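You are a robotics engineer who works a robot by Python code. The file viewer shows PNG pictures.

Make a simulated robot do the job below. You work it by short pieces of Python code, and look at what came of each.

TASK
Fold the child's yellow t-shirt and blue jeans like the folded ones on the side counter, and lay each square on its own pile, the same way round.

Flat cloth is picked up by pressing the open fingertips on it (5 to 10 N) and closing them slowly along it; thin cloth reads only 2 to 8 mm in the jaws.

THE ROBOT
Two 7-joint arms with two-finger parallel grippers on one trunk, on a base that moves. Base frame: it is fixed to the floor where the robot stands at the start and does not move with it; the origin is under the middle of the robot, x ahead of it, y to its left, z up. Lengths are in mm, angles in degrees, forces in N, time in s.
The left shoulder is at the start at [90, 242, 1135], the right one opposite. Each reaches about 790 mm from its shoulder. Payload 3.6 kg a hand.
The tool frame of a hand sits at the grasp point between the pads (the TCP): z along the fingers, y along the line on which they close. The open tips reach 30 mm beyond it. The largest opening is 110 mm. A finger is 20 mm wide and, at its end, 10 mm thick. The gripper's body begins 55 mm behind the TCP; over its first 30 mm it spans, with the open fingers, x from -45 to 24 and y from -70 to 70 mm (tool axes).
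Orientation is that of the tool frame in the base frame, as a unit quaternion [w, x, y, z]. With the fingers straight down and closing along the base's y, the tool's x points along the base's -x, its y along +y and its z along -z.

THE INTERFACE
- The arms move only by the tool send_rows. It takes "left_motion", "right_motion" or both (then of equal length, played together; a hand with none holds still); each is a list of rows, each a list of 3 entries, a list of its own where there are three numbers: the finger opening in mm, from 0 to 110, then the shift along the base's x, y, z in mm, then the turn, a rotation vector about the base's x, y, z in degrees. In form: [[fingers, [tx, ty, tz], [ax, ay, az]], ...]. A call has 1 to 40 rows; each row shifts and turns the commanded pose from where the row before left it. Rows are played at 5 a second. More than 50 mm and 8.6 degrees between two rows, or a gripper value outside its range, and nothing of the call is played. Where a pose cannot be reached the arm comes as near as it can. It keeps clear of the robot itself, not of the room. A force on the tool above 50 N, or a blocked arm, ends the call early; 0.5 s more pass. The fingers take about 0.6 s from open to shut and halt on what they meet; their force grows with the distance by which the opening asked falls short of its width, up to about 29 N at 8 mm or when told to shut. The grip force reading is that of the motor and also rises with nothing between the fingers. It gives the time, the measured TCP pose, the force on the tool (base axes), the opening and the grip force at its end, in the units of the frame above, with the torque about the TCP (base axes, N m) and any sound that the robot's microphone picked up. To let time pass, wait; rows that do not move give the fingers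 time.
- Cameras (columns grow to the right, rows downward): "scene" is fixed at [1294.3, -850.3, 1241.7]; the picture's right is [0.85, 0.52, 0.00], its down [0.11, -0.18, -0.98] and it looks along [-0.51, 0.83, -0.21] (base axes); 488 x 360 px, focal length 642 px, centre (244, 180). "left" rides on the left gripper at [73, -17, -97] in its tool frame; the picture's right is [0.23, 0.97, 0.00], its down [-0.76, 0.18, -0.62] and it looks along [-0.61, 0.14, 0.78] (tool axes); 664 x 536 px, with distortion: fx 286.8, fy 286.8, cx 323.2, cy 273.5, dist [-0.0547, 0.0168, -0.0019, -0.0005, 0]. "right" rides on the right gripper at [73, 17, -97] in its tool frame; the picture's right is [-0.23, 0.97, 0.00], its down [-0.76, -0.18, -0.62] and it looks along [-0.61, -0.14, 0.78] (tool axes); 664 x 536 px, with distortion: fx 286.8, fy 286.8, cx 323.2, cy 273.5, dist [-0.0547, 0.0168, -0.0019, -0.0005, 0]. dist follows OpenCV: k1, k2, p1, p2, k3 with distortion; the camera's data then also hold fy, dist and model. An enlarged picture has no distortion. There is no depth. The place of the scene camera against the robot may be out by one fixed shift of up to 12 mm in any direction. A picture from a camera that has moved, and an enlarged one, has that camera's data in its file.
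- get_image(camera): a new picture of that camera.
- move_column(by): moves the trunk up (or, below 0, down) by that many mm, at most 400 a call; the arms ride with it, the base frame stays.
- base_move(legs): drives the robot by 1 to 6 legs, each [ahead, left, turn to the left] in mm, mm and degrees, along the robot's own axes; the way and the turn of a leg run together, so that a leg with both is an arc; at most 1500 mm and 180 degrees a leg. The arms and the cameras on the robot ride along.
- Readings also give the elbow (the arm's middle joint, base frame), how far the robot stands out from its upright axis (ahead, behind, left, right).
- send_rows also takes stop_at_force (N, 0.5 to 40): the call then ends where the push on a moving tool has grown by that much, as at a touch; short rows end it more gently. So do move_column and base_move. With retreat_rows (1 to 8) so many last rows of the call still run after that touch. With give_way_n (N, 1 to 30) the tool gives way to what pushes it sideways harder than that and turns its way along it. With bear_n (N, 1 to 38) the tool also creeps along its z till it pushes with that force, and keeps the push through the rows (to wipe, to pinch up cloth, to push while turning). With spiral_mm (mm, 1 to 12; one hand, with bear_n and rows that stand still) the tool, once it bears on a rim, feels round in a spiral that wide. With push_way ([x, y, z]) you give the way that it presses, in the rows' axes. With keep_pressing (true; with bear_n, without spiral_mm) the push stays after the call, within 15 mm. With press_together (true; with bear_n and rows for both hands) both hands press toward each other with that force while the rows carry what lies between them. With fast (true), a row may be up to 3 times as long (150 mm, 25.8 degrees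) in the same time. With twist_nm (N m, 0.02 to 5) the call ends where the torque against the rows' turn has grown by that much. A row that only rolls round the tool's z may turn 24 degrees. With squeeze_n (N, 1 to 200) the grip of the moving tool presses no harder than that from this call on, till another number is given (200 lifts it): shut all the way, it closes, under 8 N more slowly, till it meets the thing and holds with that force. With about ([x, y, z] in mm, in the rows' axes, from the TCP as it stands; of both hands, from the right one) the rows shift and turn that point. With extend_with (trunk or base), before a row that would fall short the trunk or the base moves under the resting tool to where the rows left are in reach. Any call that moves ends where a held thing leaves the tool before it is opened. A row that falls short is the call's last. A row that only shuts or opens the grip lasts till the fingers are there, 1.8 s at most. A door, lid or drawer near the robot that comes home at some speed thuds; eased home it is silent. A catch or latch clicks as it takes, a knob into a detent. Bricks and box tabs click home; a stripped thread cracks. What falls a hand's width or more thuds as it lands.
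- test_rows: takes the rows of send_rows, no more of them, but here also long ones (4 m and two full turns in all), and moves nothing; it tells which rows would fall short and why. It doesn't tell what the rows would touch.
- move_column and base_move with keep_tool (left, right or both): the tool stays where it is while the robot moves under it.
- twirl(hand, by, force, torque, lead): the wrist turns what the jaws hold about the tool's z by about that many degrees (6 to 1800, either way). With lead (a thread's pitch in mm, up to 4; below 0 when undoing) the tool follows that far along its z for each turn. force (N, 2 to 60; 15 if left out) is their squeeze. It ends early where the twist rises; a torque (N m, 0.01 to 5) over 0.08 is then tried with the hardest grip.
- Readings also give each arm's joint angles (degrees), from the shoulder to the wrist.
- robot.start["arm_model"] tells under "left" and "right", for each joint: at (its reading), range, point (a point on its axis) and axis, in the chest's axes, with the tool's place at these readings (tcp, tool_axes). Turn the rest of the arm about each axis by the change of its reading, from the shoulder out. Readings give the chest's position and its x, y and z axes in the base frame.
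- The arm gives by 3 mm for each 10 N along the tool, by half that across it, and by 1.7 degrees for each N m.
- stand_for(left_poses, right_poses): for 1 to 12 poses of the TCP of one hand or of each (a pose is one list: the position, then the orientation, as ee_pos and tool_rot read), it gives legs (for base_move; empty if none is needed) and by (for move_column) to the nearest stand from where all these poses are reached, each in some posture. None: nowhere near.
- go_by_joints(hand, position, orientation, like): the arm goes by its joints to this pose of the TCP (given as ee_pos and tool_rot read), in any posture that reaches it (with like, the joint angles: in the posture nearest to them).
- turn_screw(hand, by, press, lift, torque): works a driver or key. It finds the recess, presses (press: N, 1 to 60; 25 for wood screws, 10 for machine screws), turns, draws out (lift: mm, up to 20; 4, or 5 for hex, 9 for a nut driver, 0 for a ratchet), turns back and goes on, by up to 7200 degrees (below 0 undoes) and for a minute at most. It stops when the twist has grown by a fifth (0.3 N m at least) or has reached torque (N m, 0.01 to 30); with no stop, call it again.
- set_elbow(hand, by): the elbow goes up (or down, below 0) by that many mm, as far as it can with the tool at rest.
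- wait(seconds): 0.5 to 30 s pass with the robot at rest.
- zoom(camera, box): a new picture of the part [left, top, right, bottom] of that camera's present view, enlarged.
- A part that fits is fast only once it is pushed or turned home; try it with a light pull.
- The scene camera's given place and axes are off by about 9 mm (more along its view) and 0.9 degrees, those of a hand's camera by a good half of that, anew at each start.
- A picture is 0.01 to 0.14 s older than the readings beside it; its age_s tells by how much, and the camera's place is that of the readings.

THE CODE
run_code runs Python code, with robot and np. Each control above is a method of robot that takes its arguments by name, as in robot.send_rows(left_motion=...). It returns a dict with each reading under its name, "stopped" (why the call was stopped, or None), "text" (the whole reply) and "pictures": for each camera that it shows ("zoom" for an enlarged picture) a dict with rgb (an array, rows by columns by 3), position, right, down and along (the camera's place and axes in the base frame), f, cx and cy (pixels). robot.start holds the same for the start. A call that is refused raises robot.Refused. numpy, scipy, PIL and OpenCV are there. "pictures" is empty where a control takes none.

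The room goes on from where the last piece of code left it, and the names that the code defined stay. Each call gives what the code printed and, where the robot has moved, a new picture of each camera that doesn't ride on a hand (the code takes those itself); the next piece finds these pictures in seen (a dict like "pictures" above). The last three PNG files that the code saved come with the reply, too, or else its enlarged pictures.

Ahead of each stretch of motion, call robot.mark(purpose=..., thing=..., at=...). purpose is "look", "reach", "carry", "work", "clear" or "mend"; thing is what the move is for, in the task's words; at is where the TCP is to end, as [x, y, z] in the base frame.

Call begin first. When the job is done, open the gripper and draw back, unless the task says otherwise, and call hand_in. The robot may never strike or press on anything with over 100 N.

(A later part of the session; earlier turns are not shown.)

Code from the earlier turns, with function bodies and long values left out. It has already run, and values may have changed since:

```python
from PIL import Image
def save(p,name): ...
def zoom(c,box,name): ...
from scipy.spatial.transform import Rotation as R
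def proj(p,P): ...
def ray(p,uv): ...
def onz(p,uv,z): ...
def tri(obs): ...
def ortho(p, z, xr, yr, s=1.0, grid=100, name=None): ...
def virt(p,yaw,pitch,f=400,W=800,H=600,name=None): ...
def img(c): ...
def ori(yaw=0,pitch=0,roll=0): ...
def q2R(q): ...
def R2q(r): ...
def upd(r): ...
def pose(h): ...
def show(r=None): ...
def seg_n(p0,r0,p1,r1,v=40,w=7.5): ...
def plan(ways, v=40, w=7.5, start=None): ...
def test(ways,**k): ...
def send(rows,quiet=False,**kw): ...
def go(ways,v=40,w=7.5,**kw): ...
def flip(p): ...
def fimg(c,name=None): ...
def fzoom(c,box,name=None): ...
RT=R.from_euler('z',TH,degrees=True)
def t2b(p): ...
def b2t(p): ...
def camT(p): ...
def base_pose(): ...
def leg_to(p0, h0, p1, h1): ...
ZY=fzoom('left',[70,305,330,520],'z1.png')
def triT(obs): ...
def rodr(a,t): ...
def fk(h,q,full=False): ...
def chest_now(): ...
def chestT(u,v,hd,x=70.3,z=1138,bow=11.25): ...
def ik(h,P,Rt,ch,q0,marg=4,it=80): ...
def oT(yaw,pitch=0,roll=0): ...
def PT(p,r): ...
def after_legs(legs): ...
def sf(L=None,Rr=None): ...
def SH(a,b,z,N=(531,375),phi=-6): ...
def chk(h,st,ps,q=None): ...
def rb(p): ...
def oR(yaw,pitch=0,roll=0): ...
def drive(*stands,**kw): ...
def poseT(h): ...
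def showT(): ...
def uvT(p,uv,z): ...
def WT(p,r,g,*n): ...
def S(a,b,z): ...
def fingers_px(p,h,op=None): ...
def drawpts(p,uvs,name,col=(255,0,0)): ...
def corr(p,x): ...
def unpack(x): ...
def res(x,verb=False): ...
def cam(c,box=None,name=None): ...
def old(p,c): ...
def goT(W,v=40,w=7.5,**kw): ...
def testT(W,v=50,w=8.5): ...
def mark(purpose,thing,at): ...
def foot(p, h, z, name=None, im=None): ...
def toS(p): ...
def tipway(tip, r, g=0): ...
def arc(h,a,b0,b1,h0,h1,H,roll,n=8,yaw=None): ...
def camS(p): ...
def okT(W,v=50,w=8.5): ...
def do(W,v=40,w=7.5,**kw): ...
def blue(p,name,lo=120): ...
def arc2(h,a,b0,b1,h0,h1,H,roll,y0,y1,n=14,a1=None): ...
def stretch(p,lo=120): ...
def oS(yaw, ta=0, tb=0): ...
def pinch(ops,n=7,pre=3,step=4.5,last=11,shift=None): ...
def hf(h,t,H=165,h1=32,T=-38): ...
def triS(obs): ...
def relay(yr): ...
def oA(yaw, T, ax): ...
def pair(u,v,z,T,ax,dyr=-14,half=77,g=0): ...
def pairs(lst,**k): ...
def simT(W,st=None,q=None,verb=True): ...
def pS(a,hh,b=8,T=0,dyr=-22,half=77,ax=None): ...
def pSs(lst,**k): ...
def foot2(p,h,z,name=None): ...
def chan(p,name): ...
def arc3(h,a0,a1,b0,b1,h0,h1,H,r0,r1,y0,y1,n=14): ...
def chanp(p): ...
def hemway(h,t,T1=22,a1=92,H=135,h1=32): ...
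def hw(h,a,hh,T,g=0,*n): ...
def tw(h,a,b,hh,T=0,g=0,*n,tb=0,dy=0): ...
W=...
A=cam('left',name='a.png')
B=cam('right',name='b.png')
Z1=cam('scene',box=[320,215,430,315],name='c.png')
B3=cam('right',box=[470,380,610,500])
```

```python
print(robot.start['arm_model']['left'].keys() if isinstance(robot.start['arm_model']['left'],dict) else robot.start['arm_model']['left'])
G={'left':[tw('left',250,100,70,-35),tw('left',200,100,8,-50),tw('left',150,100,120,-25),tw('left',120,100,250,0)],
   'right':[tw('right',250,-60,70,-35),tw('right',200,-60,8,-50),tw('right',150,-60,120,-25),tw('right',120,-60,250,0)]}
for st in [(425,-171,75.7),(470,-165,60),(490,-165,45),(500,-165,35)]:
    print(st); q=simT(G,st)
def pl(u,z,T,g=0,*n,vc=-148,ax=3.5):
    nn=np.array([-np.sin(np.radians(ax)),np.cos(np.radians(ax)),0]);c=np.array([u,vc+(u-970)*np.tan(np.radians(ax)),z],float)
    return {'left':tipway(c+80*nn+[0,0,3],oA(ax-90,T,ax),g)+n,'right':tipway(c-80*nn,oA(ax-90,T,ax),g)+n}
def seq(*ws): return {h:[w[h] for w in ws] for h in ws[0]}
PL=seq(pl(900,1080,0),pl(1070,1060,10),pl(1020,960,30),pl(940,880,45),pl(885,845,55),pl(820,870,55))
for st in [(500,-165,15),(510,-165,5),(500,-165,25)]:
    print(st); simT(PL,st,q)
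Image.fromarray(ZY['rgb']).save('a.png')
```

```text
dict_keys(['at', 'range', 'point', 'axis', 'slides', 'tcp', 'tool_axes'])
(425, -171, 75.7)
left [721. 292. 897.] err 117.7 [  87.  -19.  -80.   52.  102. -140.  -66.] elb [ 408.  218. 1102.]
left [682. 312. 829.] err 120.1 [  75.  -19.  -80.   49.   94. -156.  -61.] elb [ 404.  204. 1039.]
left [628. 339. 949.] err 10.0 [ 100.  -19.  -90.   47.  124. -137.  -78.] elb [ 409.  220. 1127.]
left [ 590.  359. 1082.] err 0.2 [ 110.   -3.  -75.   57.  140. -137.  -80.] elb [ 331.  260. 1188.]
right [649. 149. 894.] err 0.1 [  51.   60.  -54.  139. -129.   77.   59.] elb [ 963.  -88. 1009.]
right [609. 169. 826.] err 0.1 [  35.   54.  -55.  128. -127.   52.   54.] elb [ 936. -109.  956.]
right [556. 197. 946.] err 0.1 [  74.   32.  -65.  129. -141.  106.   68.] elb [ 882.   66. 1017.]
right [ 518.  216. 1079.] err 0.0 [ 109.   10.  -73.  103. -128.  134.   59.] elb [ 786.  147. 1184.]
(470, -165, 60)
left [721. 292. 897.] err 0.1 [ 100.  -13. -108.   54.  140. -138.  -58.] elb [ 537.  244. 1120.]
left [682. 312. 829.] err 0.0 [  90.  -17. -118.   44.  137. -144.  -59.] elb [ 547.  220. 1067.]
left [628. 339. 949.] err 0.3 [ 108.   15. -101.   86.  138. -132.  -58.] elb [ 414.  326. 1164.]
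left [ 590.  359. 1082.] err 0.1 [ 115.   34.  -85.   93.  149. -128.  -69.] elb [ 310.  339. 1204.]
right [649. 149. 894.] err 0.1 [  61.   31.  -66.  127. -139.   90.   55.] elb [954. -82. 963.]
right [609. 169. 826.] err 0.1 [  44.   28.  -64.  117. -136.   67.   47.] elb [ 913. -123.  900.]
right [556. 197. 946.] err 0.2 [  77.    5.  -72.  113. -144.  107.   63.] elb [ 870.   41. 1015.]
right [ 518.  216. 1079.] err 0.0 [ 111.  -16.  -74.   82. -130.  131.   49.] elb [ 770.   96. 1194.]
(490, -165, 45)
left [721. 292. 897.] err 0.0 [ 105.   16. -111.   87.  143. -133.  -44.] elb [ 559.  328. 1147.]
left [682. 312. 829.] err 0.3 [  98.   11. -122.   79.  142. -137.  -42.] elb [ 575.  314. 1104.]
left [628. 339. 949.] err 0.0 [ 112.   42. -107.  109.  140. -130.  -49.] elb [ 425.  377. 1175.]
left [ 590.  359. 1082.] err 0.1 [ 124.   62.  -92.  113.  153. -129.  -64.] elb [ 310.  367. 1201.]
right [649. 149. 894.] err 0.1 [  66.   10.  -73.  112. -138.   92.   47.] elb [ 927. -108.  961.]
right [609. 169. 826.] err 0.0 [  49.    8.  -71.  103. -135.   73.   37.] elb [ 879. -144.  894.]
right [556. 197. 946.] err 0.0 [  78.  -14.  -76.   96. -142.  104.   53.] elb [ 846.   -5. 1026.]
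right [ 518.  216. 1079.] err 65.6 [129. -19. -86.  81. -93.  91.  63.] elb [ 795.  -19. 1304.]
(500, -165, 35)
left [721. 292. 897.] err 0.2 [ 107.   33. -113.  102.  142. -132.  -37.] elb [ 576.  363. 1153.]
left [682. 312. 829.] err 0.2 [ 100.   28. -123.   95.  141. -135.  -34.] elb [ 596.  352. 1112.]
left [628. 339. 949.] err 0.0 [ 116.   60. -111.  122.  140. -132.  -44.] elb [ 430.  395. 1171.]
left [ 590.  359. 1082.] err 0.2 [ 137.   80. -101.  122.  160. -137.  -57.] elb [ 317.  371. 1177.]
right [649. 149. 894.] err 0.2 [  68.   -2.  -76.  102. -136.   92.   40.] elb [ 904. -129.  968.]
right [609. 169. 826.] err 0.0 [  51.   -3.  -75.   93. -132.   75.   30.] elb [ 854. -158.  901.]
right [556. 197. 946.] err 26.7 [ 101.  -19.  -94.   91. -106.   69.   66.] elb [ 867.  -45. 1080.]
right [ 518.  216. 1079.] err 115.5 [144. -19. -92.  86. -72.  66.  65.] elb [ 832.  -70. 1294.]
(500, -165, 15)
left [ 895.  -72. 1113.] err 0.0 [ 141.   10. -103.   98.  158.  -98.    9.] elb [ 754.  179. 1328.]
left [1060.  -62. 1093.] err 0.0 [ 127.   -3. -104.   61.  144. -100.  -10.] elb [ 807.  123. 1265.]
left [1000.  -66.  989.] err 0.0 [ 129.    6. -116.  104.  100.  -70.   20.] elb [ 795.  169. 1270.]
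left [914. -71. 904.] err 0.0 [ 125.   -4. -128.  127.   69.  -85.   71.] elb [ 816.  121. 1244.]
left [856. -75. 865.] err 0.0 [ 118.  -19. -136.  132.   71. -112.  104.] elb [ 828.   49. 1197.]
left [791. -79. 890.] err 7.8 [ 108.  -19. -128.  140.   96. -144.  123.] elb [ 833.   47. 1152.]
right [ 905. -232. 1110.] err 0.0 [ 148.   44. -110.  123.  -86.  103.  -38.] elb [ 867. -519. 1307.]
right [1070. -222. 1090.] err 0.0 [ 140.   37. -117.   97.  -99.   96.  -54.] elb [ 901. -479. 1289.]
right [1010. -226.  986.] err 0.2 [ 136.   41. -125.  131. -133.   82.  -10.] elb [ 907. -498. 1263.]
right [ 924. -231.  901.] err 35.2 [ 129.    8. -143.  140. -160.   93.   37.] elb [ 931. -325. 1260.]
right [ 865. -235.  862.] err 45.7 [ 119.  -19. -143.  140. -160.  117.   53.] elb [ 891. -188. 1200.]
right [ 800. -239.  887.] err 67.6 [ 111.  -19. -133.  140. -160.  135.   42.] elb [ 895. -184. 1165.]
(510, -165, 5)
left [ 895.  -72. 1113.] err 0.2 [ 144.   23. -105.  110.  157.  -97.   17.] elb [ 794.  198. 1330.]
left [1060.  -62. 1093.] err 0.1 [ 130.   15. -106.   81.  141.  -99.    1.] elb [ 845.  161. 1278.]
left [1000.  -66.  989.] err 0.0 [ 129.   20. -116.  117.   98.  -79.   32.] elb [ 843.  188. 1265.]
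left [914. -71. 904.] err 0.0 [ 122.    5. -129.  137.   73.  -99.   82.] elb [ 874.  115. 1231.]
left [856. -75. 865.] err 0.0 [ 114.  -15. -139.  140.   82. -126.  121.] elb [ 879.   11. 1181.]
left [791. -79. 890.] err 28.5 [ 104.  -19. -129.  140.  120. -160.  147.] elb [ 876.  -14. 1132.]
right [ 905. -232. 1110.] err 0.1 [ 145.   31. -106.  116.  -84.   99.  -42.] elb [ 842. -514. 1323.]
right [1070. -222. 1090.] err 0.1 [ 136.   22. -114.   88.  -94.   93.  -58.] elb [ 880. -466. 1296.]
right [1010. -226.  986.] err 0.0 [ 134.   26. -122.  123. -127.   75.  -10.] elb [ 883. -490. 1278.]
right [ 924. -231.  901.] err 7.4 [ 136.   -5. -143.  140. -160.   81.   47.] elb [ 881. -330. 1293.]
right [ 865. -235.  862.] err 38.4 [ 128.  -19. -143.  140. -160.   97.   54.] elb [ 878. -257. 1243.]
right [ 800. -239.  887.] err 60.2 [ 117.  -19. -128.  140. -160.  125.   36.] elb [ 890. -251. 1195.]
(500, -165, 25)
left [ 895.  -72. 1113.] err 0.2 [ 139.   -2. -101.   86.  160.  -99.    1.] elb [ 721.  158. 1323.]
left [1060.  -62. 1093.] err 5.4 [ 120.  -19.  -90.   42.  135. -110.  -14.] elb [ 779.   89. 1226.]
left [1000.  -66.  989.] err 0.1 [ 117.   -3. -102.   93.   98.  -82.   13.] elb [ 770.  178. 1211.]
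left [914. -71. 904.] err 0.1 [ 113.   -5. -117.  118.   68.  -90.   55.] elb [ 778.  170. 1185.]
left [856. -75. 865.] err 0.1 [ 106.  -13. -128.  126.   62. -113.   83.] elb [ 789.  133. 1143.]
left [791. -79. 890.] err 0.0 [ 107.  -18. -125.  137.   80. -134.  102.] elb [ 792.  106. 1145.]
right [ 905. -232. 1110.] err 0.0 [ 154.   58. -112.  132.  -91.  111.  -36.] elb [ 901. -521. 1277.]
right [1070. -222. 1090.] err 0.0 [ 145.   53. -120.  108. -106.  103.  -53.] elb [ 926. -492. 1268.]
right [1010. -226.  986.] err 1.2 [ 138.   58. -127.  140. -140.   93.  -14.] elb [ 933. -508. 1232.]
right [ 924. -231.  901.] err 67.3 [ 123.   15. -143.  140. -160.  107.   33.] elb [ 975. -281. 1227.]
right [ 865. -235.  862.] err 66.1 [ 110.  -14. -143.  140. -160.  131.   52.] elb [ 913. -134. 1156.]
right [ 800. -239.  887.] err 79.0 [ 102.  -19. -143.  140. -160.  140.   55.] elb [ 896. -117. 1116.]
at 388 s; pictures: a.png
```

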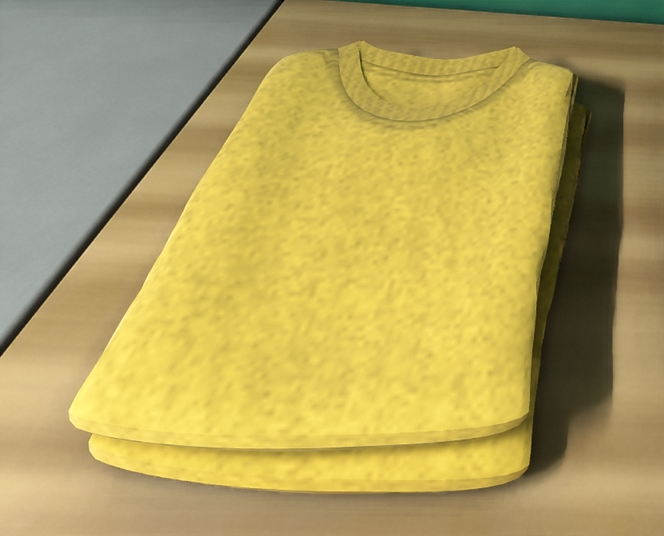

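```python
st1=(462,-168,56);st2=(405,-168,3)
def pp(u,v,z,T,ax,g=0,*n,half=80):
    nn=np.array([-np.sin(np.radians(ax)),np.cos(np.radians(ax)),0]);c=np.array([u,v,z],float)
    return {'left':tipway(c+half*nn+[0,0,3],oA(ax-90,T,ax),g)+n,'right':tipway(c-half*nn,oA(ax-90,T,ax),g)+n}
G={'left':[tw('left',250,100,70,-35),tw('left',200,100,8,-50),tw('left',170,100,120,-30),tw('left',140,100,240,-5)],
   'right':[tw('right',250,-60,70,-35),tw('right',200,-60,8,-50),tw('right',170,-60,120,-30),tw('right',140,-60,240,-5)]}
q=simT(G,st1)
q=simT(seq(pp(640,250,1060,0,0),pp(690,230,1065,5,30),pp(715,215,1065,10,56)),st1,q)
PL=seq(pl(870,1065,10),pl(1070,1055,10),pl(1020,960,30),pl(940,880,45),pl(885,845,55),pl(820,870,55))
for st in [st2,(380,-168,0)]:
    print(st); simT(PL,st,q)
print(robot.start['arm_model']['left']['range'])
```

```text
left [721. 292. 897.] err 0.0 [ 101.   -7. -108.   59.  141. -138.  -56.] elb [ 539.  257. 1125.]
left [682. 312. 829.] err 0.0 [  92.  -12. -119.   49.  139. -143.  -56.] elb [ 549.  236. 1073.]
left [648. 329. 948.] err 0.0 [ 109.   12. -106.   83.  143. -135.  -54.] elb [ 451.  319. 1171.]
left [ 610.  348. 1072.] err 0.1 [ 117.   33.  -89.   94.  149. -130.  -64.] elb [ 340.  344. 1211.]
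right [649. 149. 894.] err 0.1 [  63.   26.  -67.  122. -137.   90.   51.] elb [940. -98. 964.]
right [609. 169. 826.] err 0.0 [  46.   23.  -65.  113. -134.   69.   42.] elb [ 896. -135.  899.]
right [576. 187. 945.] err 0.0 [  74.    8.  -70.  114. -141.  101.   58.] elb [ 885.   -4. 1001.]
right [ 538.  206. 1069.] err 0.0 [ 107.  -13.  -73.   88. -130.  126.   51.] elb [ 798.   69. 1175.]
left [ 640.  330. 1093.] err 0.0 [ 123.   30.  -93.   91.  150. -120.  -43.] elb [ 354.  334. 1237.]
left [ 648.  298. 1098.] err 0.0 [ 129.   30.  -98.   99.  146. -108.  -14.] elb [ 347.  325. 1263.]
left [ 646.  255. 1098.] err 0.0 [ 138.   27. -104.  109.  142.  -98.   17.] elb [ 348.  304. 1301.]
right [ 640.  170. 1090.] err 0.1 [ 114.    5.  -76.  100. -120.  128.   19.] elb [ 880.   24. 1211.]
right [ 728.  159. 1095.] err 0.0 [ 120.   19.  -82.  106. -117.  124.  -18.] elb [ 933.  -31. 1235.]
right [ 778.  166. 1095.] err 0.0 [ 122.   27.  -86.  108. -117.  117.  -47.] elb [ 959.  -67. 1239.]
(405, -168, 3)
left [ 860.  -75. 1098.] err 0.0 [ 137.   24. -104.  106.  142.  -97.   18.] elb [ 720.  192. 1303.]
left [1060.  -62. 1088.] err 0.0 [ 120.    3. -102.   42.  139. -108.  -16.] elb [ 780.   80. 1230.]
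left [1000.  -66.  989.] err 0.2 [ 121.   20. -112.   95.   99.  -78.   12.] elb [ 766.  172. 1225.]
left [914. -71. 904.] err 0.1 [ 116.   17. -124.  120.   67.  -88.   56.] elb [ 777.  164. 1195.]
left [856. -75. 865.] err 0.1 [ 107.   10. -132.  128.   61. -113.   84.] elb [ 790.  128. 1149.]
left [791. -79. 890.] err 0.1 [ 107.    6. -129.  139.   79. -134.  103.] elb [ 794.  102. 1149.]
right [ 870. -234. 1095.] err 0.0 [ 122.   29.  -87.  108. -117.  117.  -49.] elb [ 781. -517. 1238.]
right [1070. -222. 1085.] err 0.0 [ 118.    6.  -97.   45. -117.  110.  -88.] elb [ 807. -394. 1222.]
right [1010. -226.  986.] err 0.1 [ 109.   26.  -97.   96. -139.   91.  -43.] elb [ 804. -498. 1169.]
right [ 924. -231.  901.] err 0.1 [ 127.   12. -138.  122. -160.   73.   21.] elb [ 797. -436. 1248.]
right [ 865. -235.  862.] err 36.8 [ 128.   -7. -143.  127. -160.   86.   38.] elb [ 789. -334. 1250.]
right [ 800. -239.  887.] err 22.9 [ 136.  -19. -143.  140. -160.   90.   55.] elb [ 750. -274. 1282.]
(380, -168, 0)
left [ 860.  -75. 1098.] err 0.0 [ 136.   27. -105.  104.  141.  -99.   16.] elb [ 712.  189. 1296.]
left [1060.  -62. 1088.] err 0.2 [ 119.    2. -102.   34.  139. -110.  -20.] elb [ 770.   58. 1223.]
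left [1000.  -66.  989.] err 0.0 [ 120.   22. -113.   92.   99.  -77.    9.] elb [ 756.  167. 1221.]
left [914. -71. 904.] err 0.1 [ 115.   22. -125.  118.   66.  -86.   52.] elb [ 763.  166. 1192.]
left [856. -75. 865.] err 0.1 [ 107.   15. -131.  127.   58. -110.   79.] elb [ 776.  136. 1146.]
left [791. -79. 890.] err 0.0 [ 107.   12. -128.  138.   75. -131.   97.] elb [ 780.  115. 1146.]
right [ 870. -234. 1095.] err 0.0 [ 122.   24.  -88.  100. -118.  115.  -55.] elb [ 748. -508. 1239.]
right [1070. -222. 1085.] err 8.3 [ 116.  -16. -113.    6. -101.  111. -110.] elb [ 762. -330. 1213.]
right [1010. -226.  986.] err 90.2 [ 105.  -19.  -90.    6. -129.  101.  -98.] elb [ 754. -281. 1155.]
right [ 924. -231.  901.] err 185.7 [  94.  -19.  -84.    6. -137.   94.  -92.] elb [ 753. -281. 1101.]
right [ 865. -235.  862.] err 246.5 [  88.  -19.  -86.    6. -137.   88.  -86.] elb [ 747. -281. 1066.]
right [ 800. -239.  887.] err 296.9 [  91.  -19.  -87.    6. -137.  105.  -96.] elb [ 750. -281. 1083.]
[[-66.0, 170.0], [-23.0, 147.0], [-147.0, 147.0], [2.0, 144.0], [-164.0, 164.0], [-164.0, 164.0], [-172.0, 172.0]]
at 388 s; pictures: none, as the robot has not moved
```

```python
PL=seq(pl(1020,960,30),pl(975,910,40),pl(940,880,45),pl(885,845,50),pl(820,870,50))
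for st in [(420,-168,5),(420,-168,-5)]:
  for q0 in ([100,26,-80,96,-139,91,-43],[80,10,-70,110,-140,91,-13]):
    print(st); simT({'right':PL['right']},st,{'right':np.array(q0,float)})
```

```text
(420, -168, 5)
right [1010. -226.  986.] err 0.1 [ 104.   30.  -91.  103. -147.   99.  -44.] elb [ 825. -507. 1149.]
right [ 961. -229.  933.] err 0.3 [ 109.   31. -110.  119. -160.   91.  -17.] elb [ 821. -512. 1164.]
right [ 924. -231.  901.] err 1.0 [ 131.    9. -143.  127. -160.   72.   30.] elb [ 812. -408. 1270.]
right [ 867. -234.  864.] err 28.2 [ 128.   -3. -143.  131. -160.   85.   38.] elb [ 813. -341. 1254.]
right [ 802. -238.  889.] err 23.3 [ 133.  -18. -143.  140. -160.   92.   55.] elb [ 778. -264. 1268.]
(420, -168, 5)
right [1010. -226.  986.] err 0.0 [ 103.   30.  -90.  103. -148.  100.  -45.] elb [ 825. -506. 1144.]
right [ 961. -229.  933.] err 0.0 [ 109.   31. -110.  119. -160.   91.  -17.] elb [ 821. -512. 1164.]
right [ 924. -231.  901.] err 1.0 [ 131.    9. -143.  127. -160.   72.   30.] elb [ 812. -408. 1270.]
right [ 867. -234.  864.] err 28.2 [ 128.   -3. -143.  131. -160.   85.   38.] elb [ 813. -341. 1254.]
right [ 802. -238.  889.] err 23.3 [ 133.  -18. -143.  140. -160.   92.   55.] elb [ 778. -264. 1268.]
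(420, -168, -5)
right [1010. -226.  986.] err 0.1 [ 104.   14.  -90.   90. -144.   95.  -49.] elb [ 791. -493. 1147.]
right [ 961. -229.  933.] err 0.0 [ 103.   18. -102.  108. -160.   90.  -26.] elb [ 785. -515. 1137.]
right [ 924. -231.  901.] err 0.1 [ 120.    8. -129.  117. -160.   77.   11.] elb [ 786. -463. 1219.]
right [ 867. -234.  864.] err 16.1 [ 130.  -14. -143.  124. -160.   75.   42.] elb [ 767. -346. 1259.]
right [ 802. -238.  889.] err 12.6 [ 137.  -19. -138.  137. -160.   83.   50.] elb [ 743. -319. 1287.]
(420, -168, -5)
right [1010. -226.  986.] err 0.1 [ 103.   14.  -90.   90. -145.   95.  -49.] elb [ 791. -493. 1145.]
right [ 961. -229.  933.] err 0.0 [ 103.   18. -102.  108. -160.   90.  -26.] elb [ 785. -515. 1137.]
right [ 924. -231.  901.] err 0.1 [ 120.    8. -129.  117. -160.   77.   11.] elb [ 786. -463. 1219.]
right [ 867. -234.  864.] err 16.1 [ 130.  -14. -143.  124. -160.   75.   42.] elb [ 767. -346. 1259.]
right [ 802. -238.  889.] err 12.6 [ 137.  -19. -138.  137. -160.   83.   50.] elb [ 743. -319. 1287.]
at 388 s; pictures: none, as the robot has not moved
```

```python
def pq(u,v,z,T,ax,g=0,*n,half=80,pl_=0,pr=0):
    nn=np.array([-np.sin(np.radians(ax)),np.cos(np.radians(ax)),0]);c=np.array([u,v,z],float)
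    return {'left':tipway(c+half*nn+[0,0,3],oA(ax-90,T,ax)*R.from_euler('y',pl_,degrees=True),g)+n,'right':tipway(c-half*nn,oA(ax-90,T,ax)*R.from_euler('y',pr,degrees=True),g)+n}
def simE(W,st,q,z=1138):
    ch=chestT(*st,z=z);out={};E={};EL={}
    for h in W:
        qq=np.array(q[h],float);es=[];el_=[]
        for w in W[h]:
            qq,e,el=ik(h,w[0],RT.inv()*w[1],ch,qq);es.append(round(e));el_.append(el)
        out[h]=qq;E[h]=es;EL[h]=np.array(el_)
    return out,E,EL
print((RT.inv()*pq(0,0,0,0,0,pr=20)['right'][1]).apply([0,0,1]))
for pr in (-25,0,25):
  for st in [(420,-168,5),(420,-250,5),(420,-250,15),(420,-168,-10),(440,-330,20)]:
    for z in (1138,1040):
        W=seq(*[pq(u,-148,zz,T,3.5,pr=pr) for u,zz,T in[(870,1065,10),(1070,1055,10),(1020,960,30),(975,910,40),(940,880,45),(885,845,50),(830,865,50)]])
        o,E,EL=simE(W,st,q,z)
        print(pr,st,z,E,[round(EL[h][:,2].max()) for h in EL],o['right'].round())
```

```text
[ 2.77555756e-17  3.42020143e-01 -9.39692621e-01]
-25 (420, -168, 5) 1138 {'left': [0, 0, 0, 0, 0, 0, 0], 'right': [0, 0, 0, 0, 0, 0, 0]} [1305, 1294] [ 116.  -10. -130.  125. -158.  126.   17.]
-25 (420, -168, 5) 1040 {'left': [0, 4, 105, 172, 214, 270, 309], 'right': [0, 4, 0, 0, 0, 0, 0]} [1250, 1254] [ 125.   -1. -114.  132. -156.  138.    1.]
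-25 (420, -250, 5) 1138 {'left': [0, 0, 0, 0, 0, 0, 34], 'right': [0, 16, 0, 0, 0, 0, 0]} [1286, 1291] [ 112.  -19. -123.  109. -158.  131.    6.]
-25 (420, -250, 5) 1040 {'left': [0, 0, 0, 0, 0, 17, 60], 'right': [0, 35, 0, 0, 0, 0, 0]} [1233, 1249] [ 122.  -13. -110.  115. -157.  141.   -8.]
-25 (420, -250, 15) 1138 {'left': [0, 1, 0, 0, 0, 0, 0], 'right': [0, 0, 0, 0, 0, 0, 0]} [1286, 1291] [ 111.  -10. -125.  117. -157.  135.   12.]
-25 (420, -250, 15) 1040 {'left': [0, 28, 88, 156, 198, 254, 292], 'right': [0, 3, 92, 153, 192, 243, 284]} [1235, 1254] [ 102.  -19. -109.    6. -160.  157.  -98.]
-25 (420, -168, -10) 1138 {'left': [0, 0, 0, 0, 0, 5, 40], 'right': [0, 41, 0, 0, 0, 0, 4]} [1300, 1292] [ 115.  -19. -125.  115. -160.  121.    6.]
-25 (420, -168, -10) 1040 {'left': [5, 0, 0, 0, 0, 37, 67], 'right': [0, 57, 0, 0, 0, 0, 0]} [1243, 1246] [ 125.  -13. -111.  120. -157.  130.   -7.]
-25 (440, -330, 20) 1138 {'left': [0, 0, 0, 0, 0, 0, 11], 'right': [0, 0, 0, 0, 0, 0, 0]} [1272, 1289] [ 111.  -19. -123.  105. -150.  135.   10.]
-25 (440, -330, 20) 1040 {'left': [0, 26, 90, 157, 199, 254, 293], 'right': [0, 21, 0, 0, 0, 0, 0]} [1221, 1252] [ 132.  -17. -117.  110. -129.  126.   11.]
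0 (420, -168, 5) 1138 {'left': [0, 0, 0, 0, 0, 0, 0], 'right': [0, 0, 0, 0, 0, 26, 15]} [1305, 1275] [ 134.  -18. -143.  140. -160.   90.   55.]
0 (420, -168, 5) 1040 {'left': [0, 4, 105, 172, 214, 270, 309], 'right': [0, 0, 0, 0, 0, 4, 36]} [1250, 1206] [ 134.    7. -120.  140. -151.  105.   17.]
0 (420, -250, 5) 1138 {'left': [0, 0, 0, 0, 0, 0, 34], 'right': [0, 0, 0, 0, 0, 0, 0]} [1286, 1251] [ 129.  -19. -134.  130. -157.   95.   43.]
0 (420, -250, 5) 1040 {'left': [0, 0, 0, 0, 0, 17, 60], 'right': [0, 9, 101, 168, 210, 266, 305]} [1233, 1205] [ 107.  -19.  -85.    6. -137.  131. -109.]
0 (420, -250, 15) 1138 {'left': [0, 1, 0, 0, 0, 0, 0], 'right': [0, 0, 0, 0, 0, 7, 0]} [1286, 1249] [ 128.  -13. -138.  137. -159.  101.   49.]
0 (420, -250, 15) 1040 {'left': [0, 28, 88, 156, 198, 254, 292], 'right': [0, 0, 0, 0, 0, 0, 12]} [1235, 1200] [ 130.    4. -116.  140. -154.  117.   19.]
0 (420, -168, -10) 1138 {'left': [0, 0, 0, 0, 0, 5, 40], 'right': [0, 13, 113, 169, 205, 252, 294]} [1300, 1243] [  90.  -19.  -82.    6. -119.  101. -118.]
0 (420, -168, -10) 1040 {'left': [5, 0, 0, 0, 0, 37, 67], 'right': [0, 47, 0, 0, 0, 0, 0]} [1243, 1228] [ 142.   -4. -122.  137. -153.   83.   27.]
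0 (440, -330, 20) 1138 {'left': [0, 0, 0, 0, 0, 0, 11], 'right': [0, 0, 0, 0, 0, 0, 0]} [1272, 1242] [ 120.  -14. -128.  127. -156.  112.   36.]
0 (440, -330, 20) 1040 {'left': [0, 26, 90, 157, 199, 254, 293], 'right': [0, 0, 0, 0, 0, 0, 0]} [1221, 1206] [ 126.   -3. -111.  132. -155.  126.   16.]
25 (420, -168, 5) 1138 {'left': [0, 0, 0, 0, 0, 0, 0], 'right': [0, 0, 0, 0, 17, 55, 58]} [1305, 1173] [  -2.   36.  -18.  140. -160.   58.  -82.]
25 (420, -168, 5) 1040 {'left': [0, 4, 105, 172, 214, 270, 309], 'right': [0, 0, 0, 0, 0, 31, 73]} [1250, 1135] [  77.   47.  -70.  140. -160.   90.  -40.]
25 (420, -250, 5) 1138 {'left': [0, 0, 0, 0, 0, 0, 34], 'right': [0, 0, 0, 0, 31, 66, 62]} [1286, 1312] [ 144.  -19. -143.  133. -160.   59.   66.]
25 (420, -250, 5) 1040 {'left': [0, 0, 0, 0, 0, 17, 60], 'right': [0, 0, 0, 0, 0, 39, 35]} [1233, 1219] [ 146.    4. -132.  140. -160.   63.   45.]
25 (420, -250, 15) 1138 {'left': [0, 1, 0, 0, 0, 0, 0], 'right': [0, 0, 0, 1, 39, 72, 63]} [1286, 1300] [ 141.  -19. -143.  140. -160.   77.   68.]
25 (420, -250, 15) 1040 {'left': [0, 28, 88, 156, 198, 254, 292], 'right': [0, 0, 0, 0, 1, 45, 70]} [1235, 1268] [ 153.   -3. -143.  140. -160.   58.   63.]
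25 (420, -168, -10) 1138 {'left': [0, 0, 0, 0, 0, 5, 40], 'right': [0, 0, 0, 0, 3, 43, 54]} [1300, 1192] [  69.   45.  -85.  132. -160.   56.  -39.]
25 (420, -168, -10) 1040 {'left': [5, 0, 0, 0, 0, 37, 67], 'right': [0, 21, 86, 149, 188, 240, 279]} [1243, 1153] [ 103.  -19.  -90.    6.  -98.  118. -144.]
25 (440, -330, 20) 1138 {'left': [0, 0, 0, 0, 0, 0, 11], 'right': [0, 0, 0, 5, 33, 50, 45]} [1272, 1300] [ 141.  -19. -143.  137. -160.   72.   72.]
25 (440, -330, 20) 1040 {'left': [0, 26, 90, 157, 199, 254, 293], 'right': [0, 0, 0, 0, 0, 22, 37]} [1221, 1266] [ 136.    1. -122.  140. -160.   96.   38.]
at 388 s; pictures: none, as the robot has not moved
```

```python
W=seq(*[pq(u,-148,zz,T,3.5) for u,zz,T in[(870,1065,10),(1070,1055,10),(1020,960,30),(975,910,40),(940,880,45),(885,845,50),(830,865,50)]])
for st in [(425,-270,10),(430,-290,14),(420,-300,15),(430,-310,17)]:
    o,E,EL=simE(W,st,q);print(st,E,[round(EL[h][:,2].max()) for h in EL],o['left'].round(),o['right'].round())
mark('reach',"yellow t-shirt",tw('left',245,100,50,-40)[0])
drive(st1)
W={'left':[tw('left',250,102,52,-42,56)],'right':[tw('right',254,-62,52,-42,56)]}
do(W)
A=cam('left',name='a.png');B=cam('right',name='b.png');Z1=cam('scene',box=[300,195,450,325],name='c.png')
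```

```text
(425, -270, 10) {'left': [0, 0, 0, 0, 0, 0, 27], 'right': [0, 0, 0, 0, 0, 0, 0]} [1283, 1244] [  94.   34. -118.  140.   53. -115.   60.] [ 127.  -17. -133.  130. -156.   99.   43.]
(430, -290, 14) {'left': [0, 0, 0, 0, 0, 0, 21], 'right': [0, 0, 0, 0, 0, 0, 0]} [1280, 1242] [  95.   36. -118.  140.   47. -107.   51.] [ 125.  -16. -132.  130. -156.  104.   41.]
(420, -300, 15) {'left': [0, 0, 0, 0, 0, 0, 11], 'right': [0, 0, 0, 0, 0, 0, 0]} [1276, 1242] [  97.   38. -119.  140.   45. -101.   47.] [ 124.  -14. -132.  128. -156.  104.   39.]
(430, -310, 17) {'left': [0, 0, 0, 0, 0, 0, 13], 'right': [0, 0, 0, 0, 0, 0, 0]} [1275, 1242] [  96.   39. -117.  140.   43.  -99.   44.] [ 122.  -14. -130.  128. -157.  108.   38.]
t 390.0 stopped None
left [729.  260.2 936.2] z [-0.  0. -1.] yaw -136.7 F [ 0.1 -0.1  0.4] op 0.0 gf 22.3 J [  93   13  -81   88  122 -120  -78] elb [ 448.  319. 1097.]
right [670.6  60.7 939.1] z [-0. -0. -1.] yaw -136.6 F [-0.2  0.2 -0.1] op 42.3 gf 0.1 J [  87   19  -80  133 -143  130   78] elb [ 940.  -26. 1067.]
base [ 464. -168.] 56.0 trunk [-254.0, 509.0] chest [ 502. -111. 1141.] out [600.0, 310.0, 350.0, 380.0]
t 392.0 stopped None
left [725.3 291.8 876. ] z [-0.59  0.3  -0.74] yaw -117.3 F [ 0.1 -0.  -0.4] op 56.0 gf 0.0 J [  97  -14 -113   48  142 -142  -58] elb [ 562.  226. 1105.]
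right [654.9 143.7 873.5] z [-0.59  0.31 -0.74] yaw -117.2 F [-0.  -0.1  0.2] op 54.6 gf 0.0 J [  55   30  -65  122 -133   80   47] elb [ 942. -135.  944.]
base [ 465. -168.] 56.0 trunk [-254.0, 509.0] chest [ 503. -112. 1141.] out [630.0, 310.0, 310.0, 450.0]
at 392 s; pictures: scene, a.png, b.png, c.png
```

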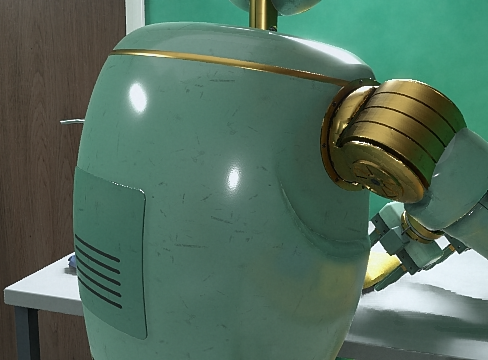

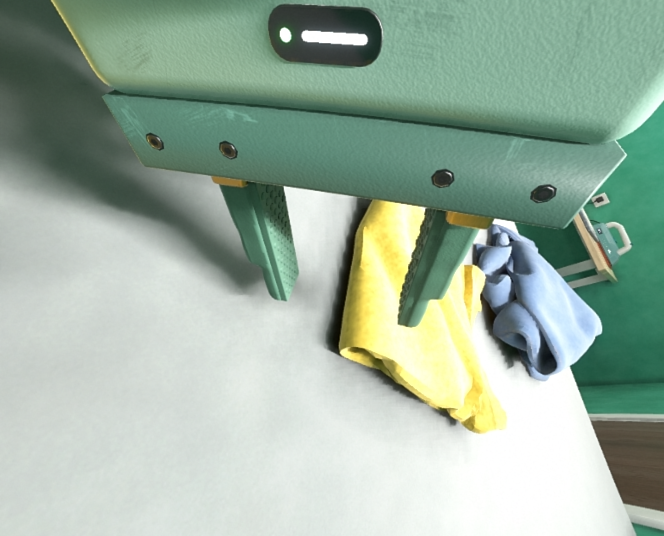

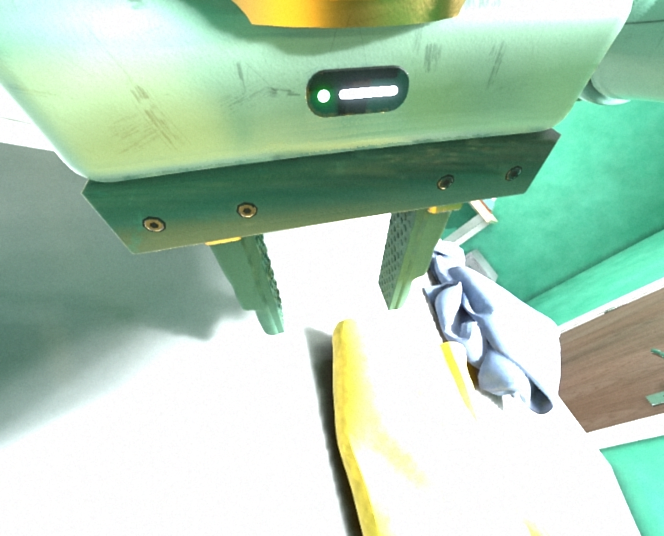

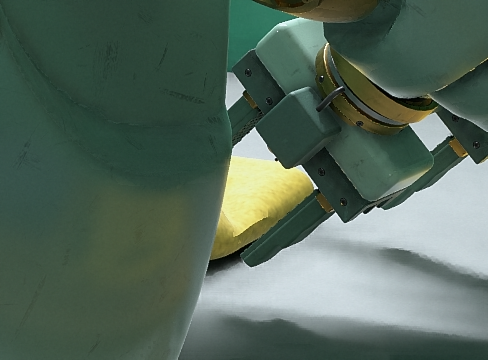

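```python
A2=cam('left',box=[300,280,480,430],name='a.png');B2=cam('right',box=[280,270,460,420],name='b.png')
for z in (808,813,820): print(z,toS(onz(A,np.array([339.,351]),z)),toS(onz(B,np.array([336.,326]),z)))
print(camS(A)['position'],camS(B)['position'])
```

```text
808 [209.6 109.1] [209.5 -79.5]
813 [213.4 111.4] [214.9 -76. ]
820 [218.8 114.5] [222.5 -71.1]
[325.28700871 177.65950082 958.91568959] [355.026065    13.67954217 942.45195587]
at 392 s; pictures: a.png, b.png
```

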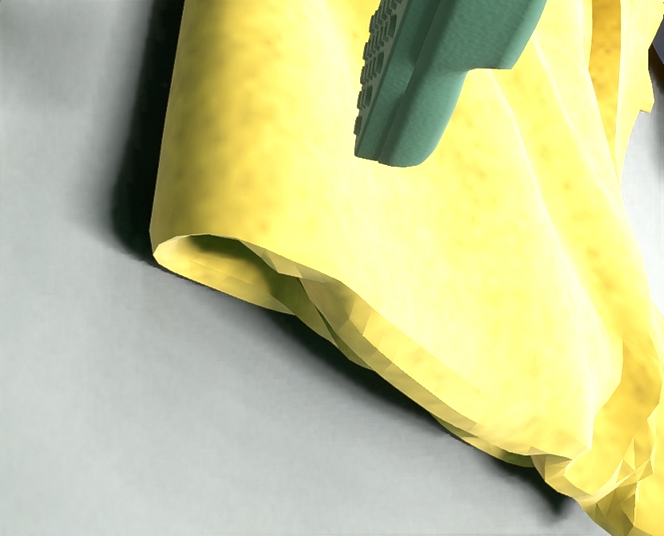

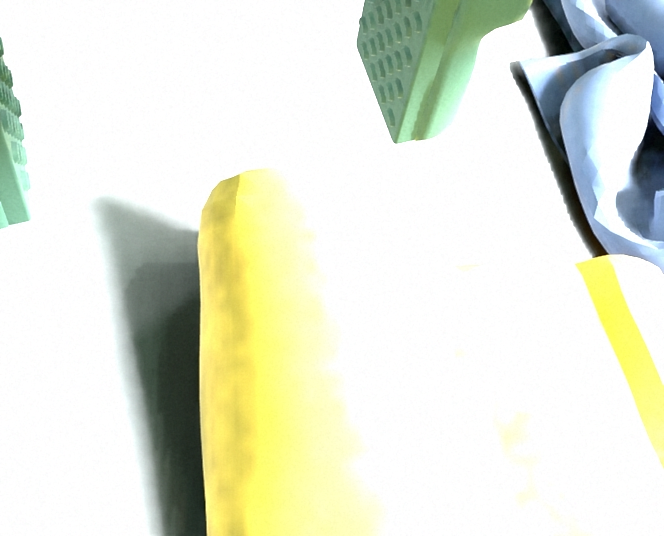

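```python
W={'left':[tw('left',222,100,27,-55,46,3),tw('left',188,100,24.5,-55,44,3),tw('left',184,100,23,-55,20,2),tw('left',184,100,22,-55,0,2)],
   'right':[tw('right',228,-62,28,-55,46,3),tw('right',194,-62,25,-55,44,3),tw('right',190,-62,24,-55,20,2),tw('right',190,-62,23,-55,0,2)]}
mark('reach',"yellow t-shirt",W['left'][-1][0])
do(W)
A=cam('left',name='a.png');B=cam('right',name='b.png')
```

```text
t 395.6 stopped None
left [669.1 318.7 841.4] z [-0.73  0.37 -0.57] yaw -116.3 F [0. 0. 0.] op 7.0 gf 21.6 J [  93  -12 -123   49  145 -148  -52] elb [ 551.  235. 1081.]
right [600.8 170.9 839. ] z [-0.73  0.37 -0.58] yaw -116.4 F [0.  0.  0.2] op 7.0 gf 26.2 J [  45   23  -64  112 -130   66   40] elb [ 894. -138.  898.]
base [ 465. -168.] 56.0 trunk [-254.0, 509.0] chest [ 501. -112. 1141.] out [630.0, 310.0, 310.0, 410.0]
>> ['the right forearm leant on something, up to 33 N', 'hardest press of base, trunk or arm so far: 33 N']
at 396 s; hardest press of base, trunk or arm so far: 33 N; pictures: scene, a.png, b.png
```

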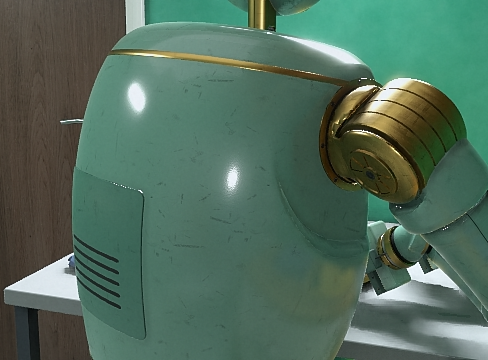

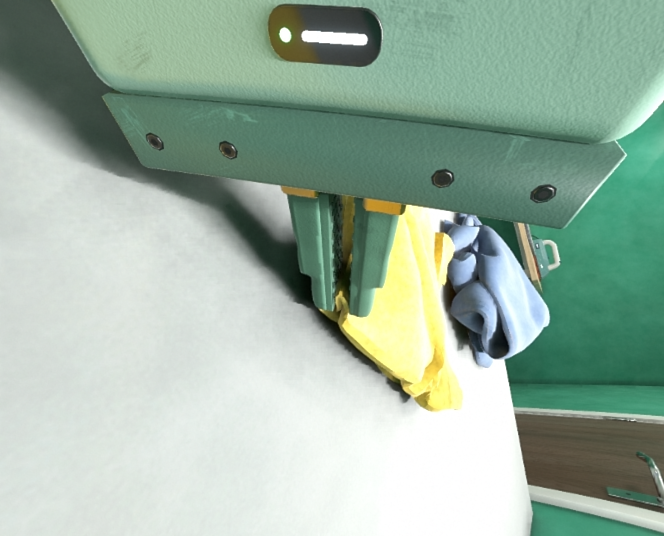

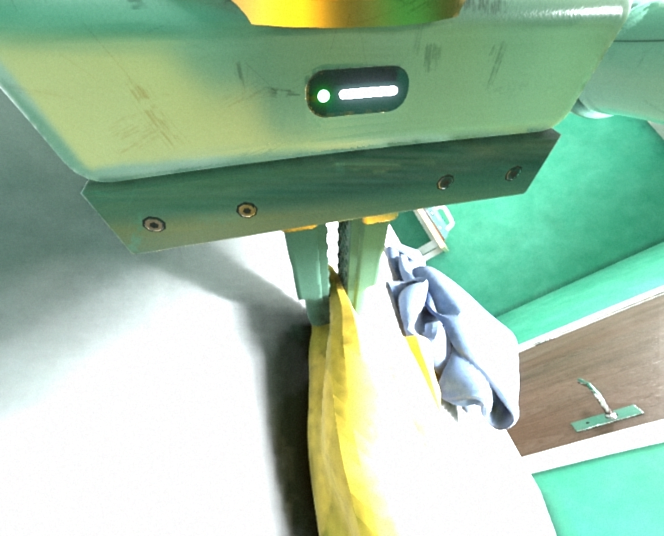

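```python
mark('mend',"yellow t-shirt",poseT('right')[0])
r=upd(robot.set_elbow(hand='right',by=110));showT()
```

```text
t 397.1 stopped None
left [670.3 319.2 840.9] z [-0.73  0.37 -0.57] yaw -116.3 F [-0.1  0.3  0.3] op 7.0 gf 22.2 J [  93  -12 -123   49  145 -148  -52] elb [ 551.  235. 1082.]
right [600.9 171.9 839. ] z [-0.73  0.37 -0.58] yaw -116.9 F [0.1 0.2 0.2] op 7.0 gf 25.4 J [  76   27  -99  112 -113   31   65] elb [ 957.  -80. 1010.]
base [ 465. -168.] 56.0 trunk [-254.0, 509.0] chest [ 503. -112. 1142.] out [630.0, 310.0, 300.0, 420.0]
>> ['the right forearm leant on something, up to 26 N', 'hardest press of base, trunk or arm so far: 33 N']
at 397 s; hardest press of base, trunk or arm so far: 33 N; pictures: scene
```

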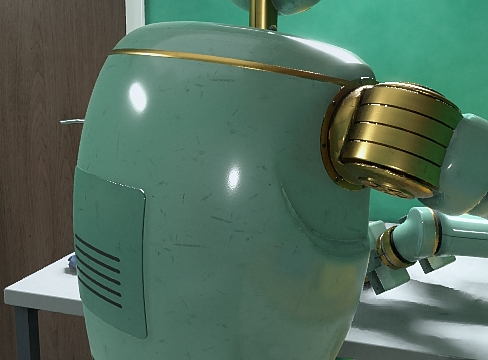

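```python
G={'left':[tw('left',178,100,80,-42,0),tw('left',160,100,160,-20,0),tw('left',145,100,240,-3,0)],
   'right':[tw('right',184,-62,81,-42,0),tw('right',165,-62,161,-20,0),tw('right',149,-62,241,-3,0)]}
simT(G)
mark('carry',"yellow t-shirt",pq(885,-148,845,50,3.5)['left'][0])
do(G,v=35)
A=cam('left',name='a.png');B=cam('right',name='b.png');Z1=cam('scene',box=[300,130,488,330],name='c.png')
```

```text
left [660. 323. 904.] err 0.1 [ 104.    2. -114.   71.  144. -141.  -51.] elb [ 502.  289. 1144.]
left [635. 336. 990.] err 0.0 [ 111.   22.  -98.   90.  143. -133.  -57.] elb [ 405.  335. 1185.]
left [ 614.  347. 1072.] err 0.0 [ 114.   34.  -86.   94.  148. -129.  -64.] elb [ 339.  344. 1204.]
right [592. 176. 902.] err 0.0 [  90.   21.  -97.  117. -119.   50.   78.] elb [ 949.  -33. 1075.]
right [566. 189. 988.] err 0.3 [ 111.    4.  -94.  108. -105.   76.   75.] elb [ 881.   29. 1192.]
right [ 544.  200. 1070.] err 0.0 [128. -10. -92.  88. -93.  98.  60.] elb [ 796.   39. 1275.]
t 399.9 stopped None
left [ 611.4  345.4 1072.5] z [-0.05  0.02 -1.  ] yaw -117.4 F [-0.2 -0.3  0.1] op 6.6 gf 21.1 J [ 115   34  -87   95  148 -129  -65] elb [ 337.  344. 1206.]
right [ 543.3  200.2 1070.2] z [-0.05  0.02 -1.  ] yaw -117.0 F [ 0.1 -0.1 -0.3] op 6.6 gf 25.3 J [128 -10 -92  88 -93  98  60] elb [ 797.   40. 1273.]
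base [ 465. -168.] 56.0 trunk [-254.0, 509.0] chest [ 502. -111. 1141.] out [610.0, 310.0, 460.0, 300.0]
>> ['hardest press of base, trunk or arm so far: 33 N']
at 400 s; hardest press of base, trunk or arm so far: 33 N; pictures: scene, a.png, b.png, c.png
```

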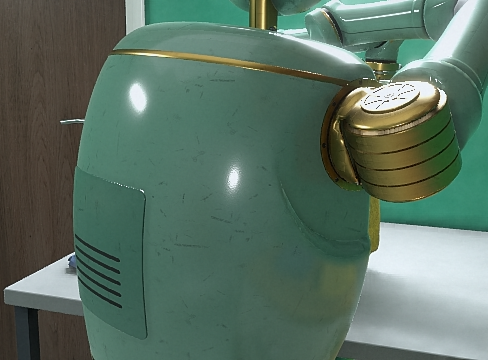

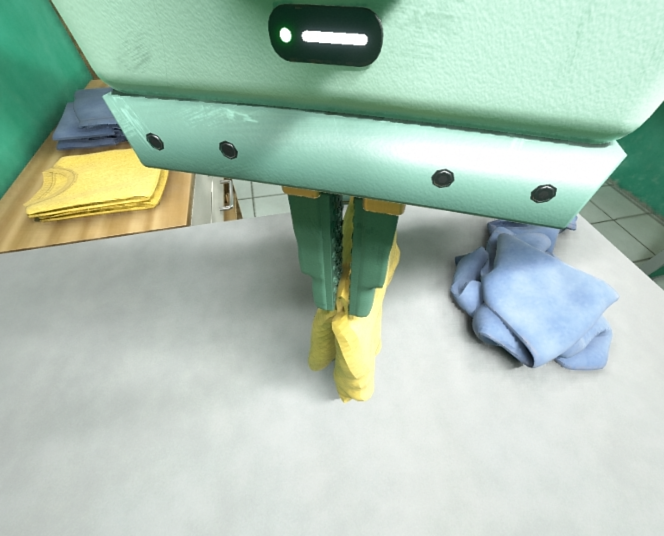

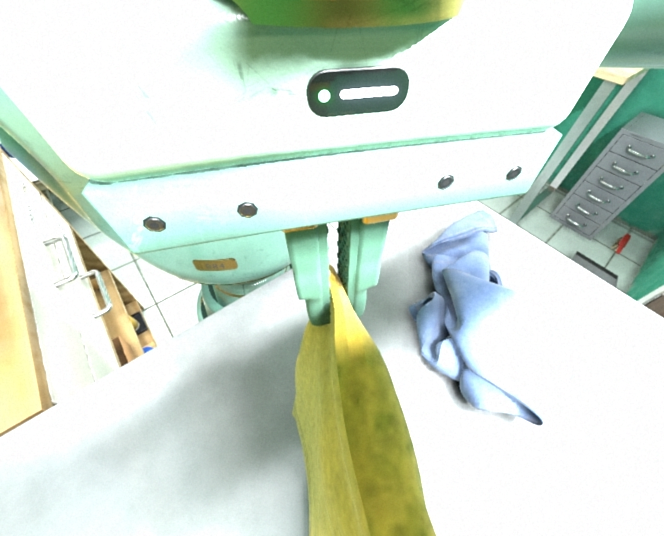

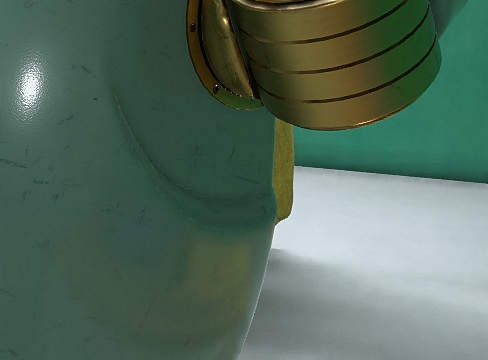

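```python
YP=cam('left',box=[10,110,200,250],name='a.png');JA=cam('left',box=[430,200,640,390],name='b.png');JB=cam('right',box=[380,190,580,440],name='c.png')
for nm,uv in dict(foldL=(157,208),foldR=(168,169),shL=(30,211),neckL=(25,203)).items(): print(nm,onz(A,np.array(uv,float),826).round())
C=seq(pq(630,262,1055,0,0),pq(680,235,1062,5,28),pq(712,215,1065,8,47))
q=simT(C)
st2=(425,-295,14)
PL=seq(pq(880,-150,1065,8,5),pq(1070,-142,1055,10,3.5),pq(1020,-145,960,30,3.5),pq(975,-148,910,40,3.5),pq(940,-150,880,45,3.5),pq(885,-153,845,50,3.5),pq(830,-156,865,50,3.5))
simT(PL,st2,q);
```

```text
foldL [833.  -9. 826.]
foldR [ 828. -123.  826.]
shL [1040.  -45.  826.]
neckL [1055.  -68.  826.]
left [ 630.  342. 1088.] err 0.2 [ 120.   32.  -92.   91.  148. -121.  -44.] elb [ 345.  337. 1230.]
left [ 640.  304. 1095.] err 0.0 [ 127.   32.  -96.  100.  144. -109.  -15.] elb [ 339.  328. 1256.]
left [ 651.  267. 1098.] err 0.0 [ 133.   28. -101.  106.  142. -102.    7.] elb [ 351.  313. 1284.]
right [ 630.  182. 1085.] err 0.2 [131.   3. -95.  97. -92. 102.  25.] elb [ 857.    3. 1290.]
right [ 715.  163. 1092.] err 0.2 [134.  16. -99. 105. -95. 102.  -9.] elb [ 907.  -47. 1302.]
right [ 768.  157. 1095.] err 0.0 [ 136.   24. -102.  109.  -98.  100.  -32.] elb [ 936.  -83. 1302.]
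left [ 869.  -71. 1098.] err 0.0 [ 132.   31. -101.  103.  142. -104.    4.] elb [ 659.  151. 1274.]
left [1060.  -62. 1088.] err 0.2 [ 117.    0.  -96.   34.  136. -111.  -31.] elb [ 752.    6. 1218.]
left [1000.  -66.  989.] err 0.0 [ 114.   25. -104.   94.   96.  -77.   -5.] elb [ 707.  135. 1194.]
left [951. -69. 936.] err 0.1 [ 110.   31. -110.  113.   70.  -75.   17.] elb [ 691.  163. 1167.]
left [914. -71. 904.] err 0.2 [ 105.   34. -114.  122.   56.  -81.   30.] elb [ 684.  173. 1142.]
left [857. -75. 867.] err 0.0 [  97.   35. -119.  132.   42.  -93.   44.] elb [ 674.  181. 1102.]
left [802. -78. 887.] err 16.5 [  93.   36. -116.  140.   47. -107.   50.] elb [ 668.  184. 1085.]
right [ 883. -230. 1095.] err 0.0 [ 135.   19. -103.  102.  -98.  100.  -34.] elb [ 837. -521. 1299.]
right [1070. -222. 1085.] err 0.0 [ 126.    7. -113.   53.  -99.  102.  -69.] elb [ 853. -447. 1255.]
right [1010. -226.  986.] err 0.0 [ 125.   16. -117.   97. -123.   80.  -19.] elb [ 863. -500. 1245.]
right [ 961. -229.  933.] err 0.1 [ 123.   12. -124.  112. -144.   83.    6.] elb [ 865. -479. 1235.]
right [ 924. -231.  901.] err 0.2 [ 121.    6. -129.  118. -156.   90.   18.] elb [ 864. -447. 1224.]
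right [ 867. -234.  864.] err 0.1 [ 122.  -10. -138.  123. -160.   96.   38.] elb [ 837. -368. 1221.]
right [ 812. -237.  884.] err 0.1 [ 125.  -15. -132.  130. -157.  104.   40.] elb [ 817. -343. 1234.]
at 401 s; hardest press of base, trunk or arm so far: 33 N; pictures: a.png, b.png, c.png
```

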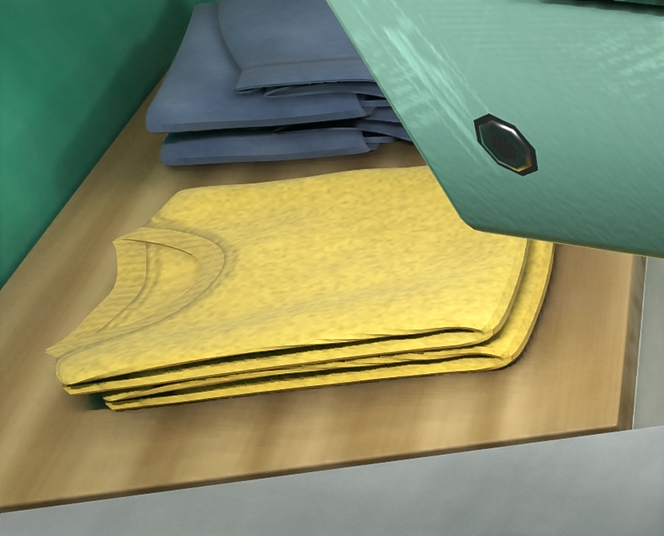

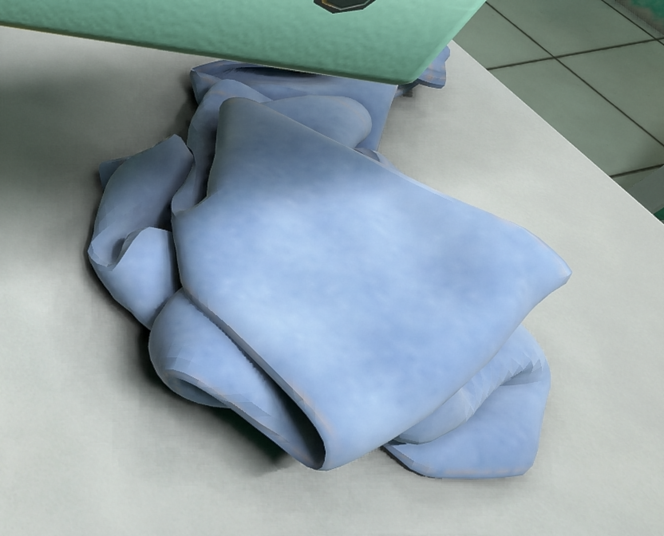

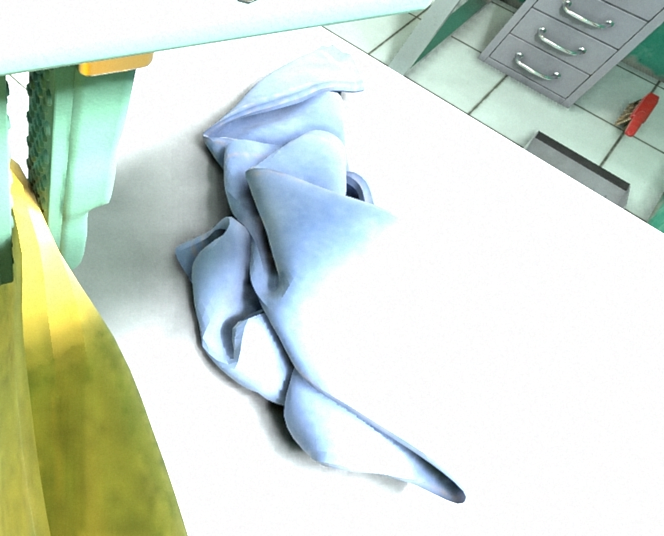

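```python
JAa,JBa,JA0,JB0=JA,JB,A,B
do(C,v=35,w=7)
A=cam('left',name='a.png');B=cam('right',name='b.png')
```

```text
t 404.6 stopped None
left [ 651.8  266.7 1097.7] z [ 0.09  0.1  -0.99] yaw -42.7 F [ 0.1 -0.1 -0.1] op 6.3 gf 20.7 J [ 132   28  -99  105  142 -103    9] elb [ 353.  315. 1281.]
right [ 768.3  157.3 1094.2] z [ 0.09  0.1  -0.99] yaw -43.1 F [-0.2 -0.2 -0.4] op 6.6 gf 24.9 J [ 136   24 -102  109  -98  100  -32] elb [ 936.  -82. 1302.]
base [ 465. -168.] 56.0 trunk [-254.0, 509.0] chest [ 503. -112. 1141.] out [520.0, 310.0, 420.0, 400.0]
>> ['hardest press of base, trunk or arm so far: 33 N']
at 405 s; hardest press of base, trunk or arm so far: 33 N; pictures: scene, a.png, b.png
```

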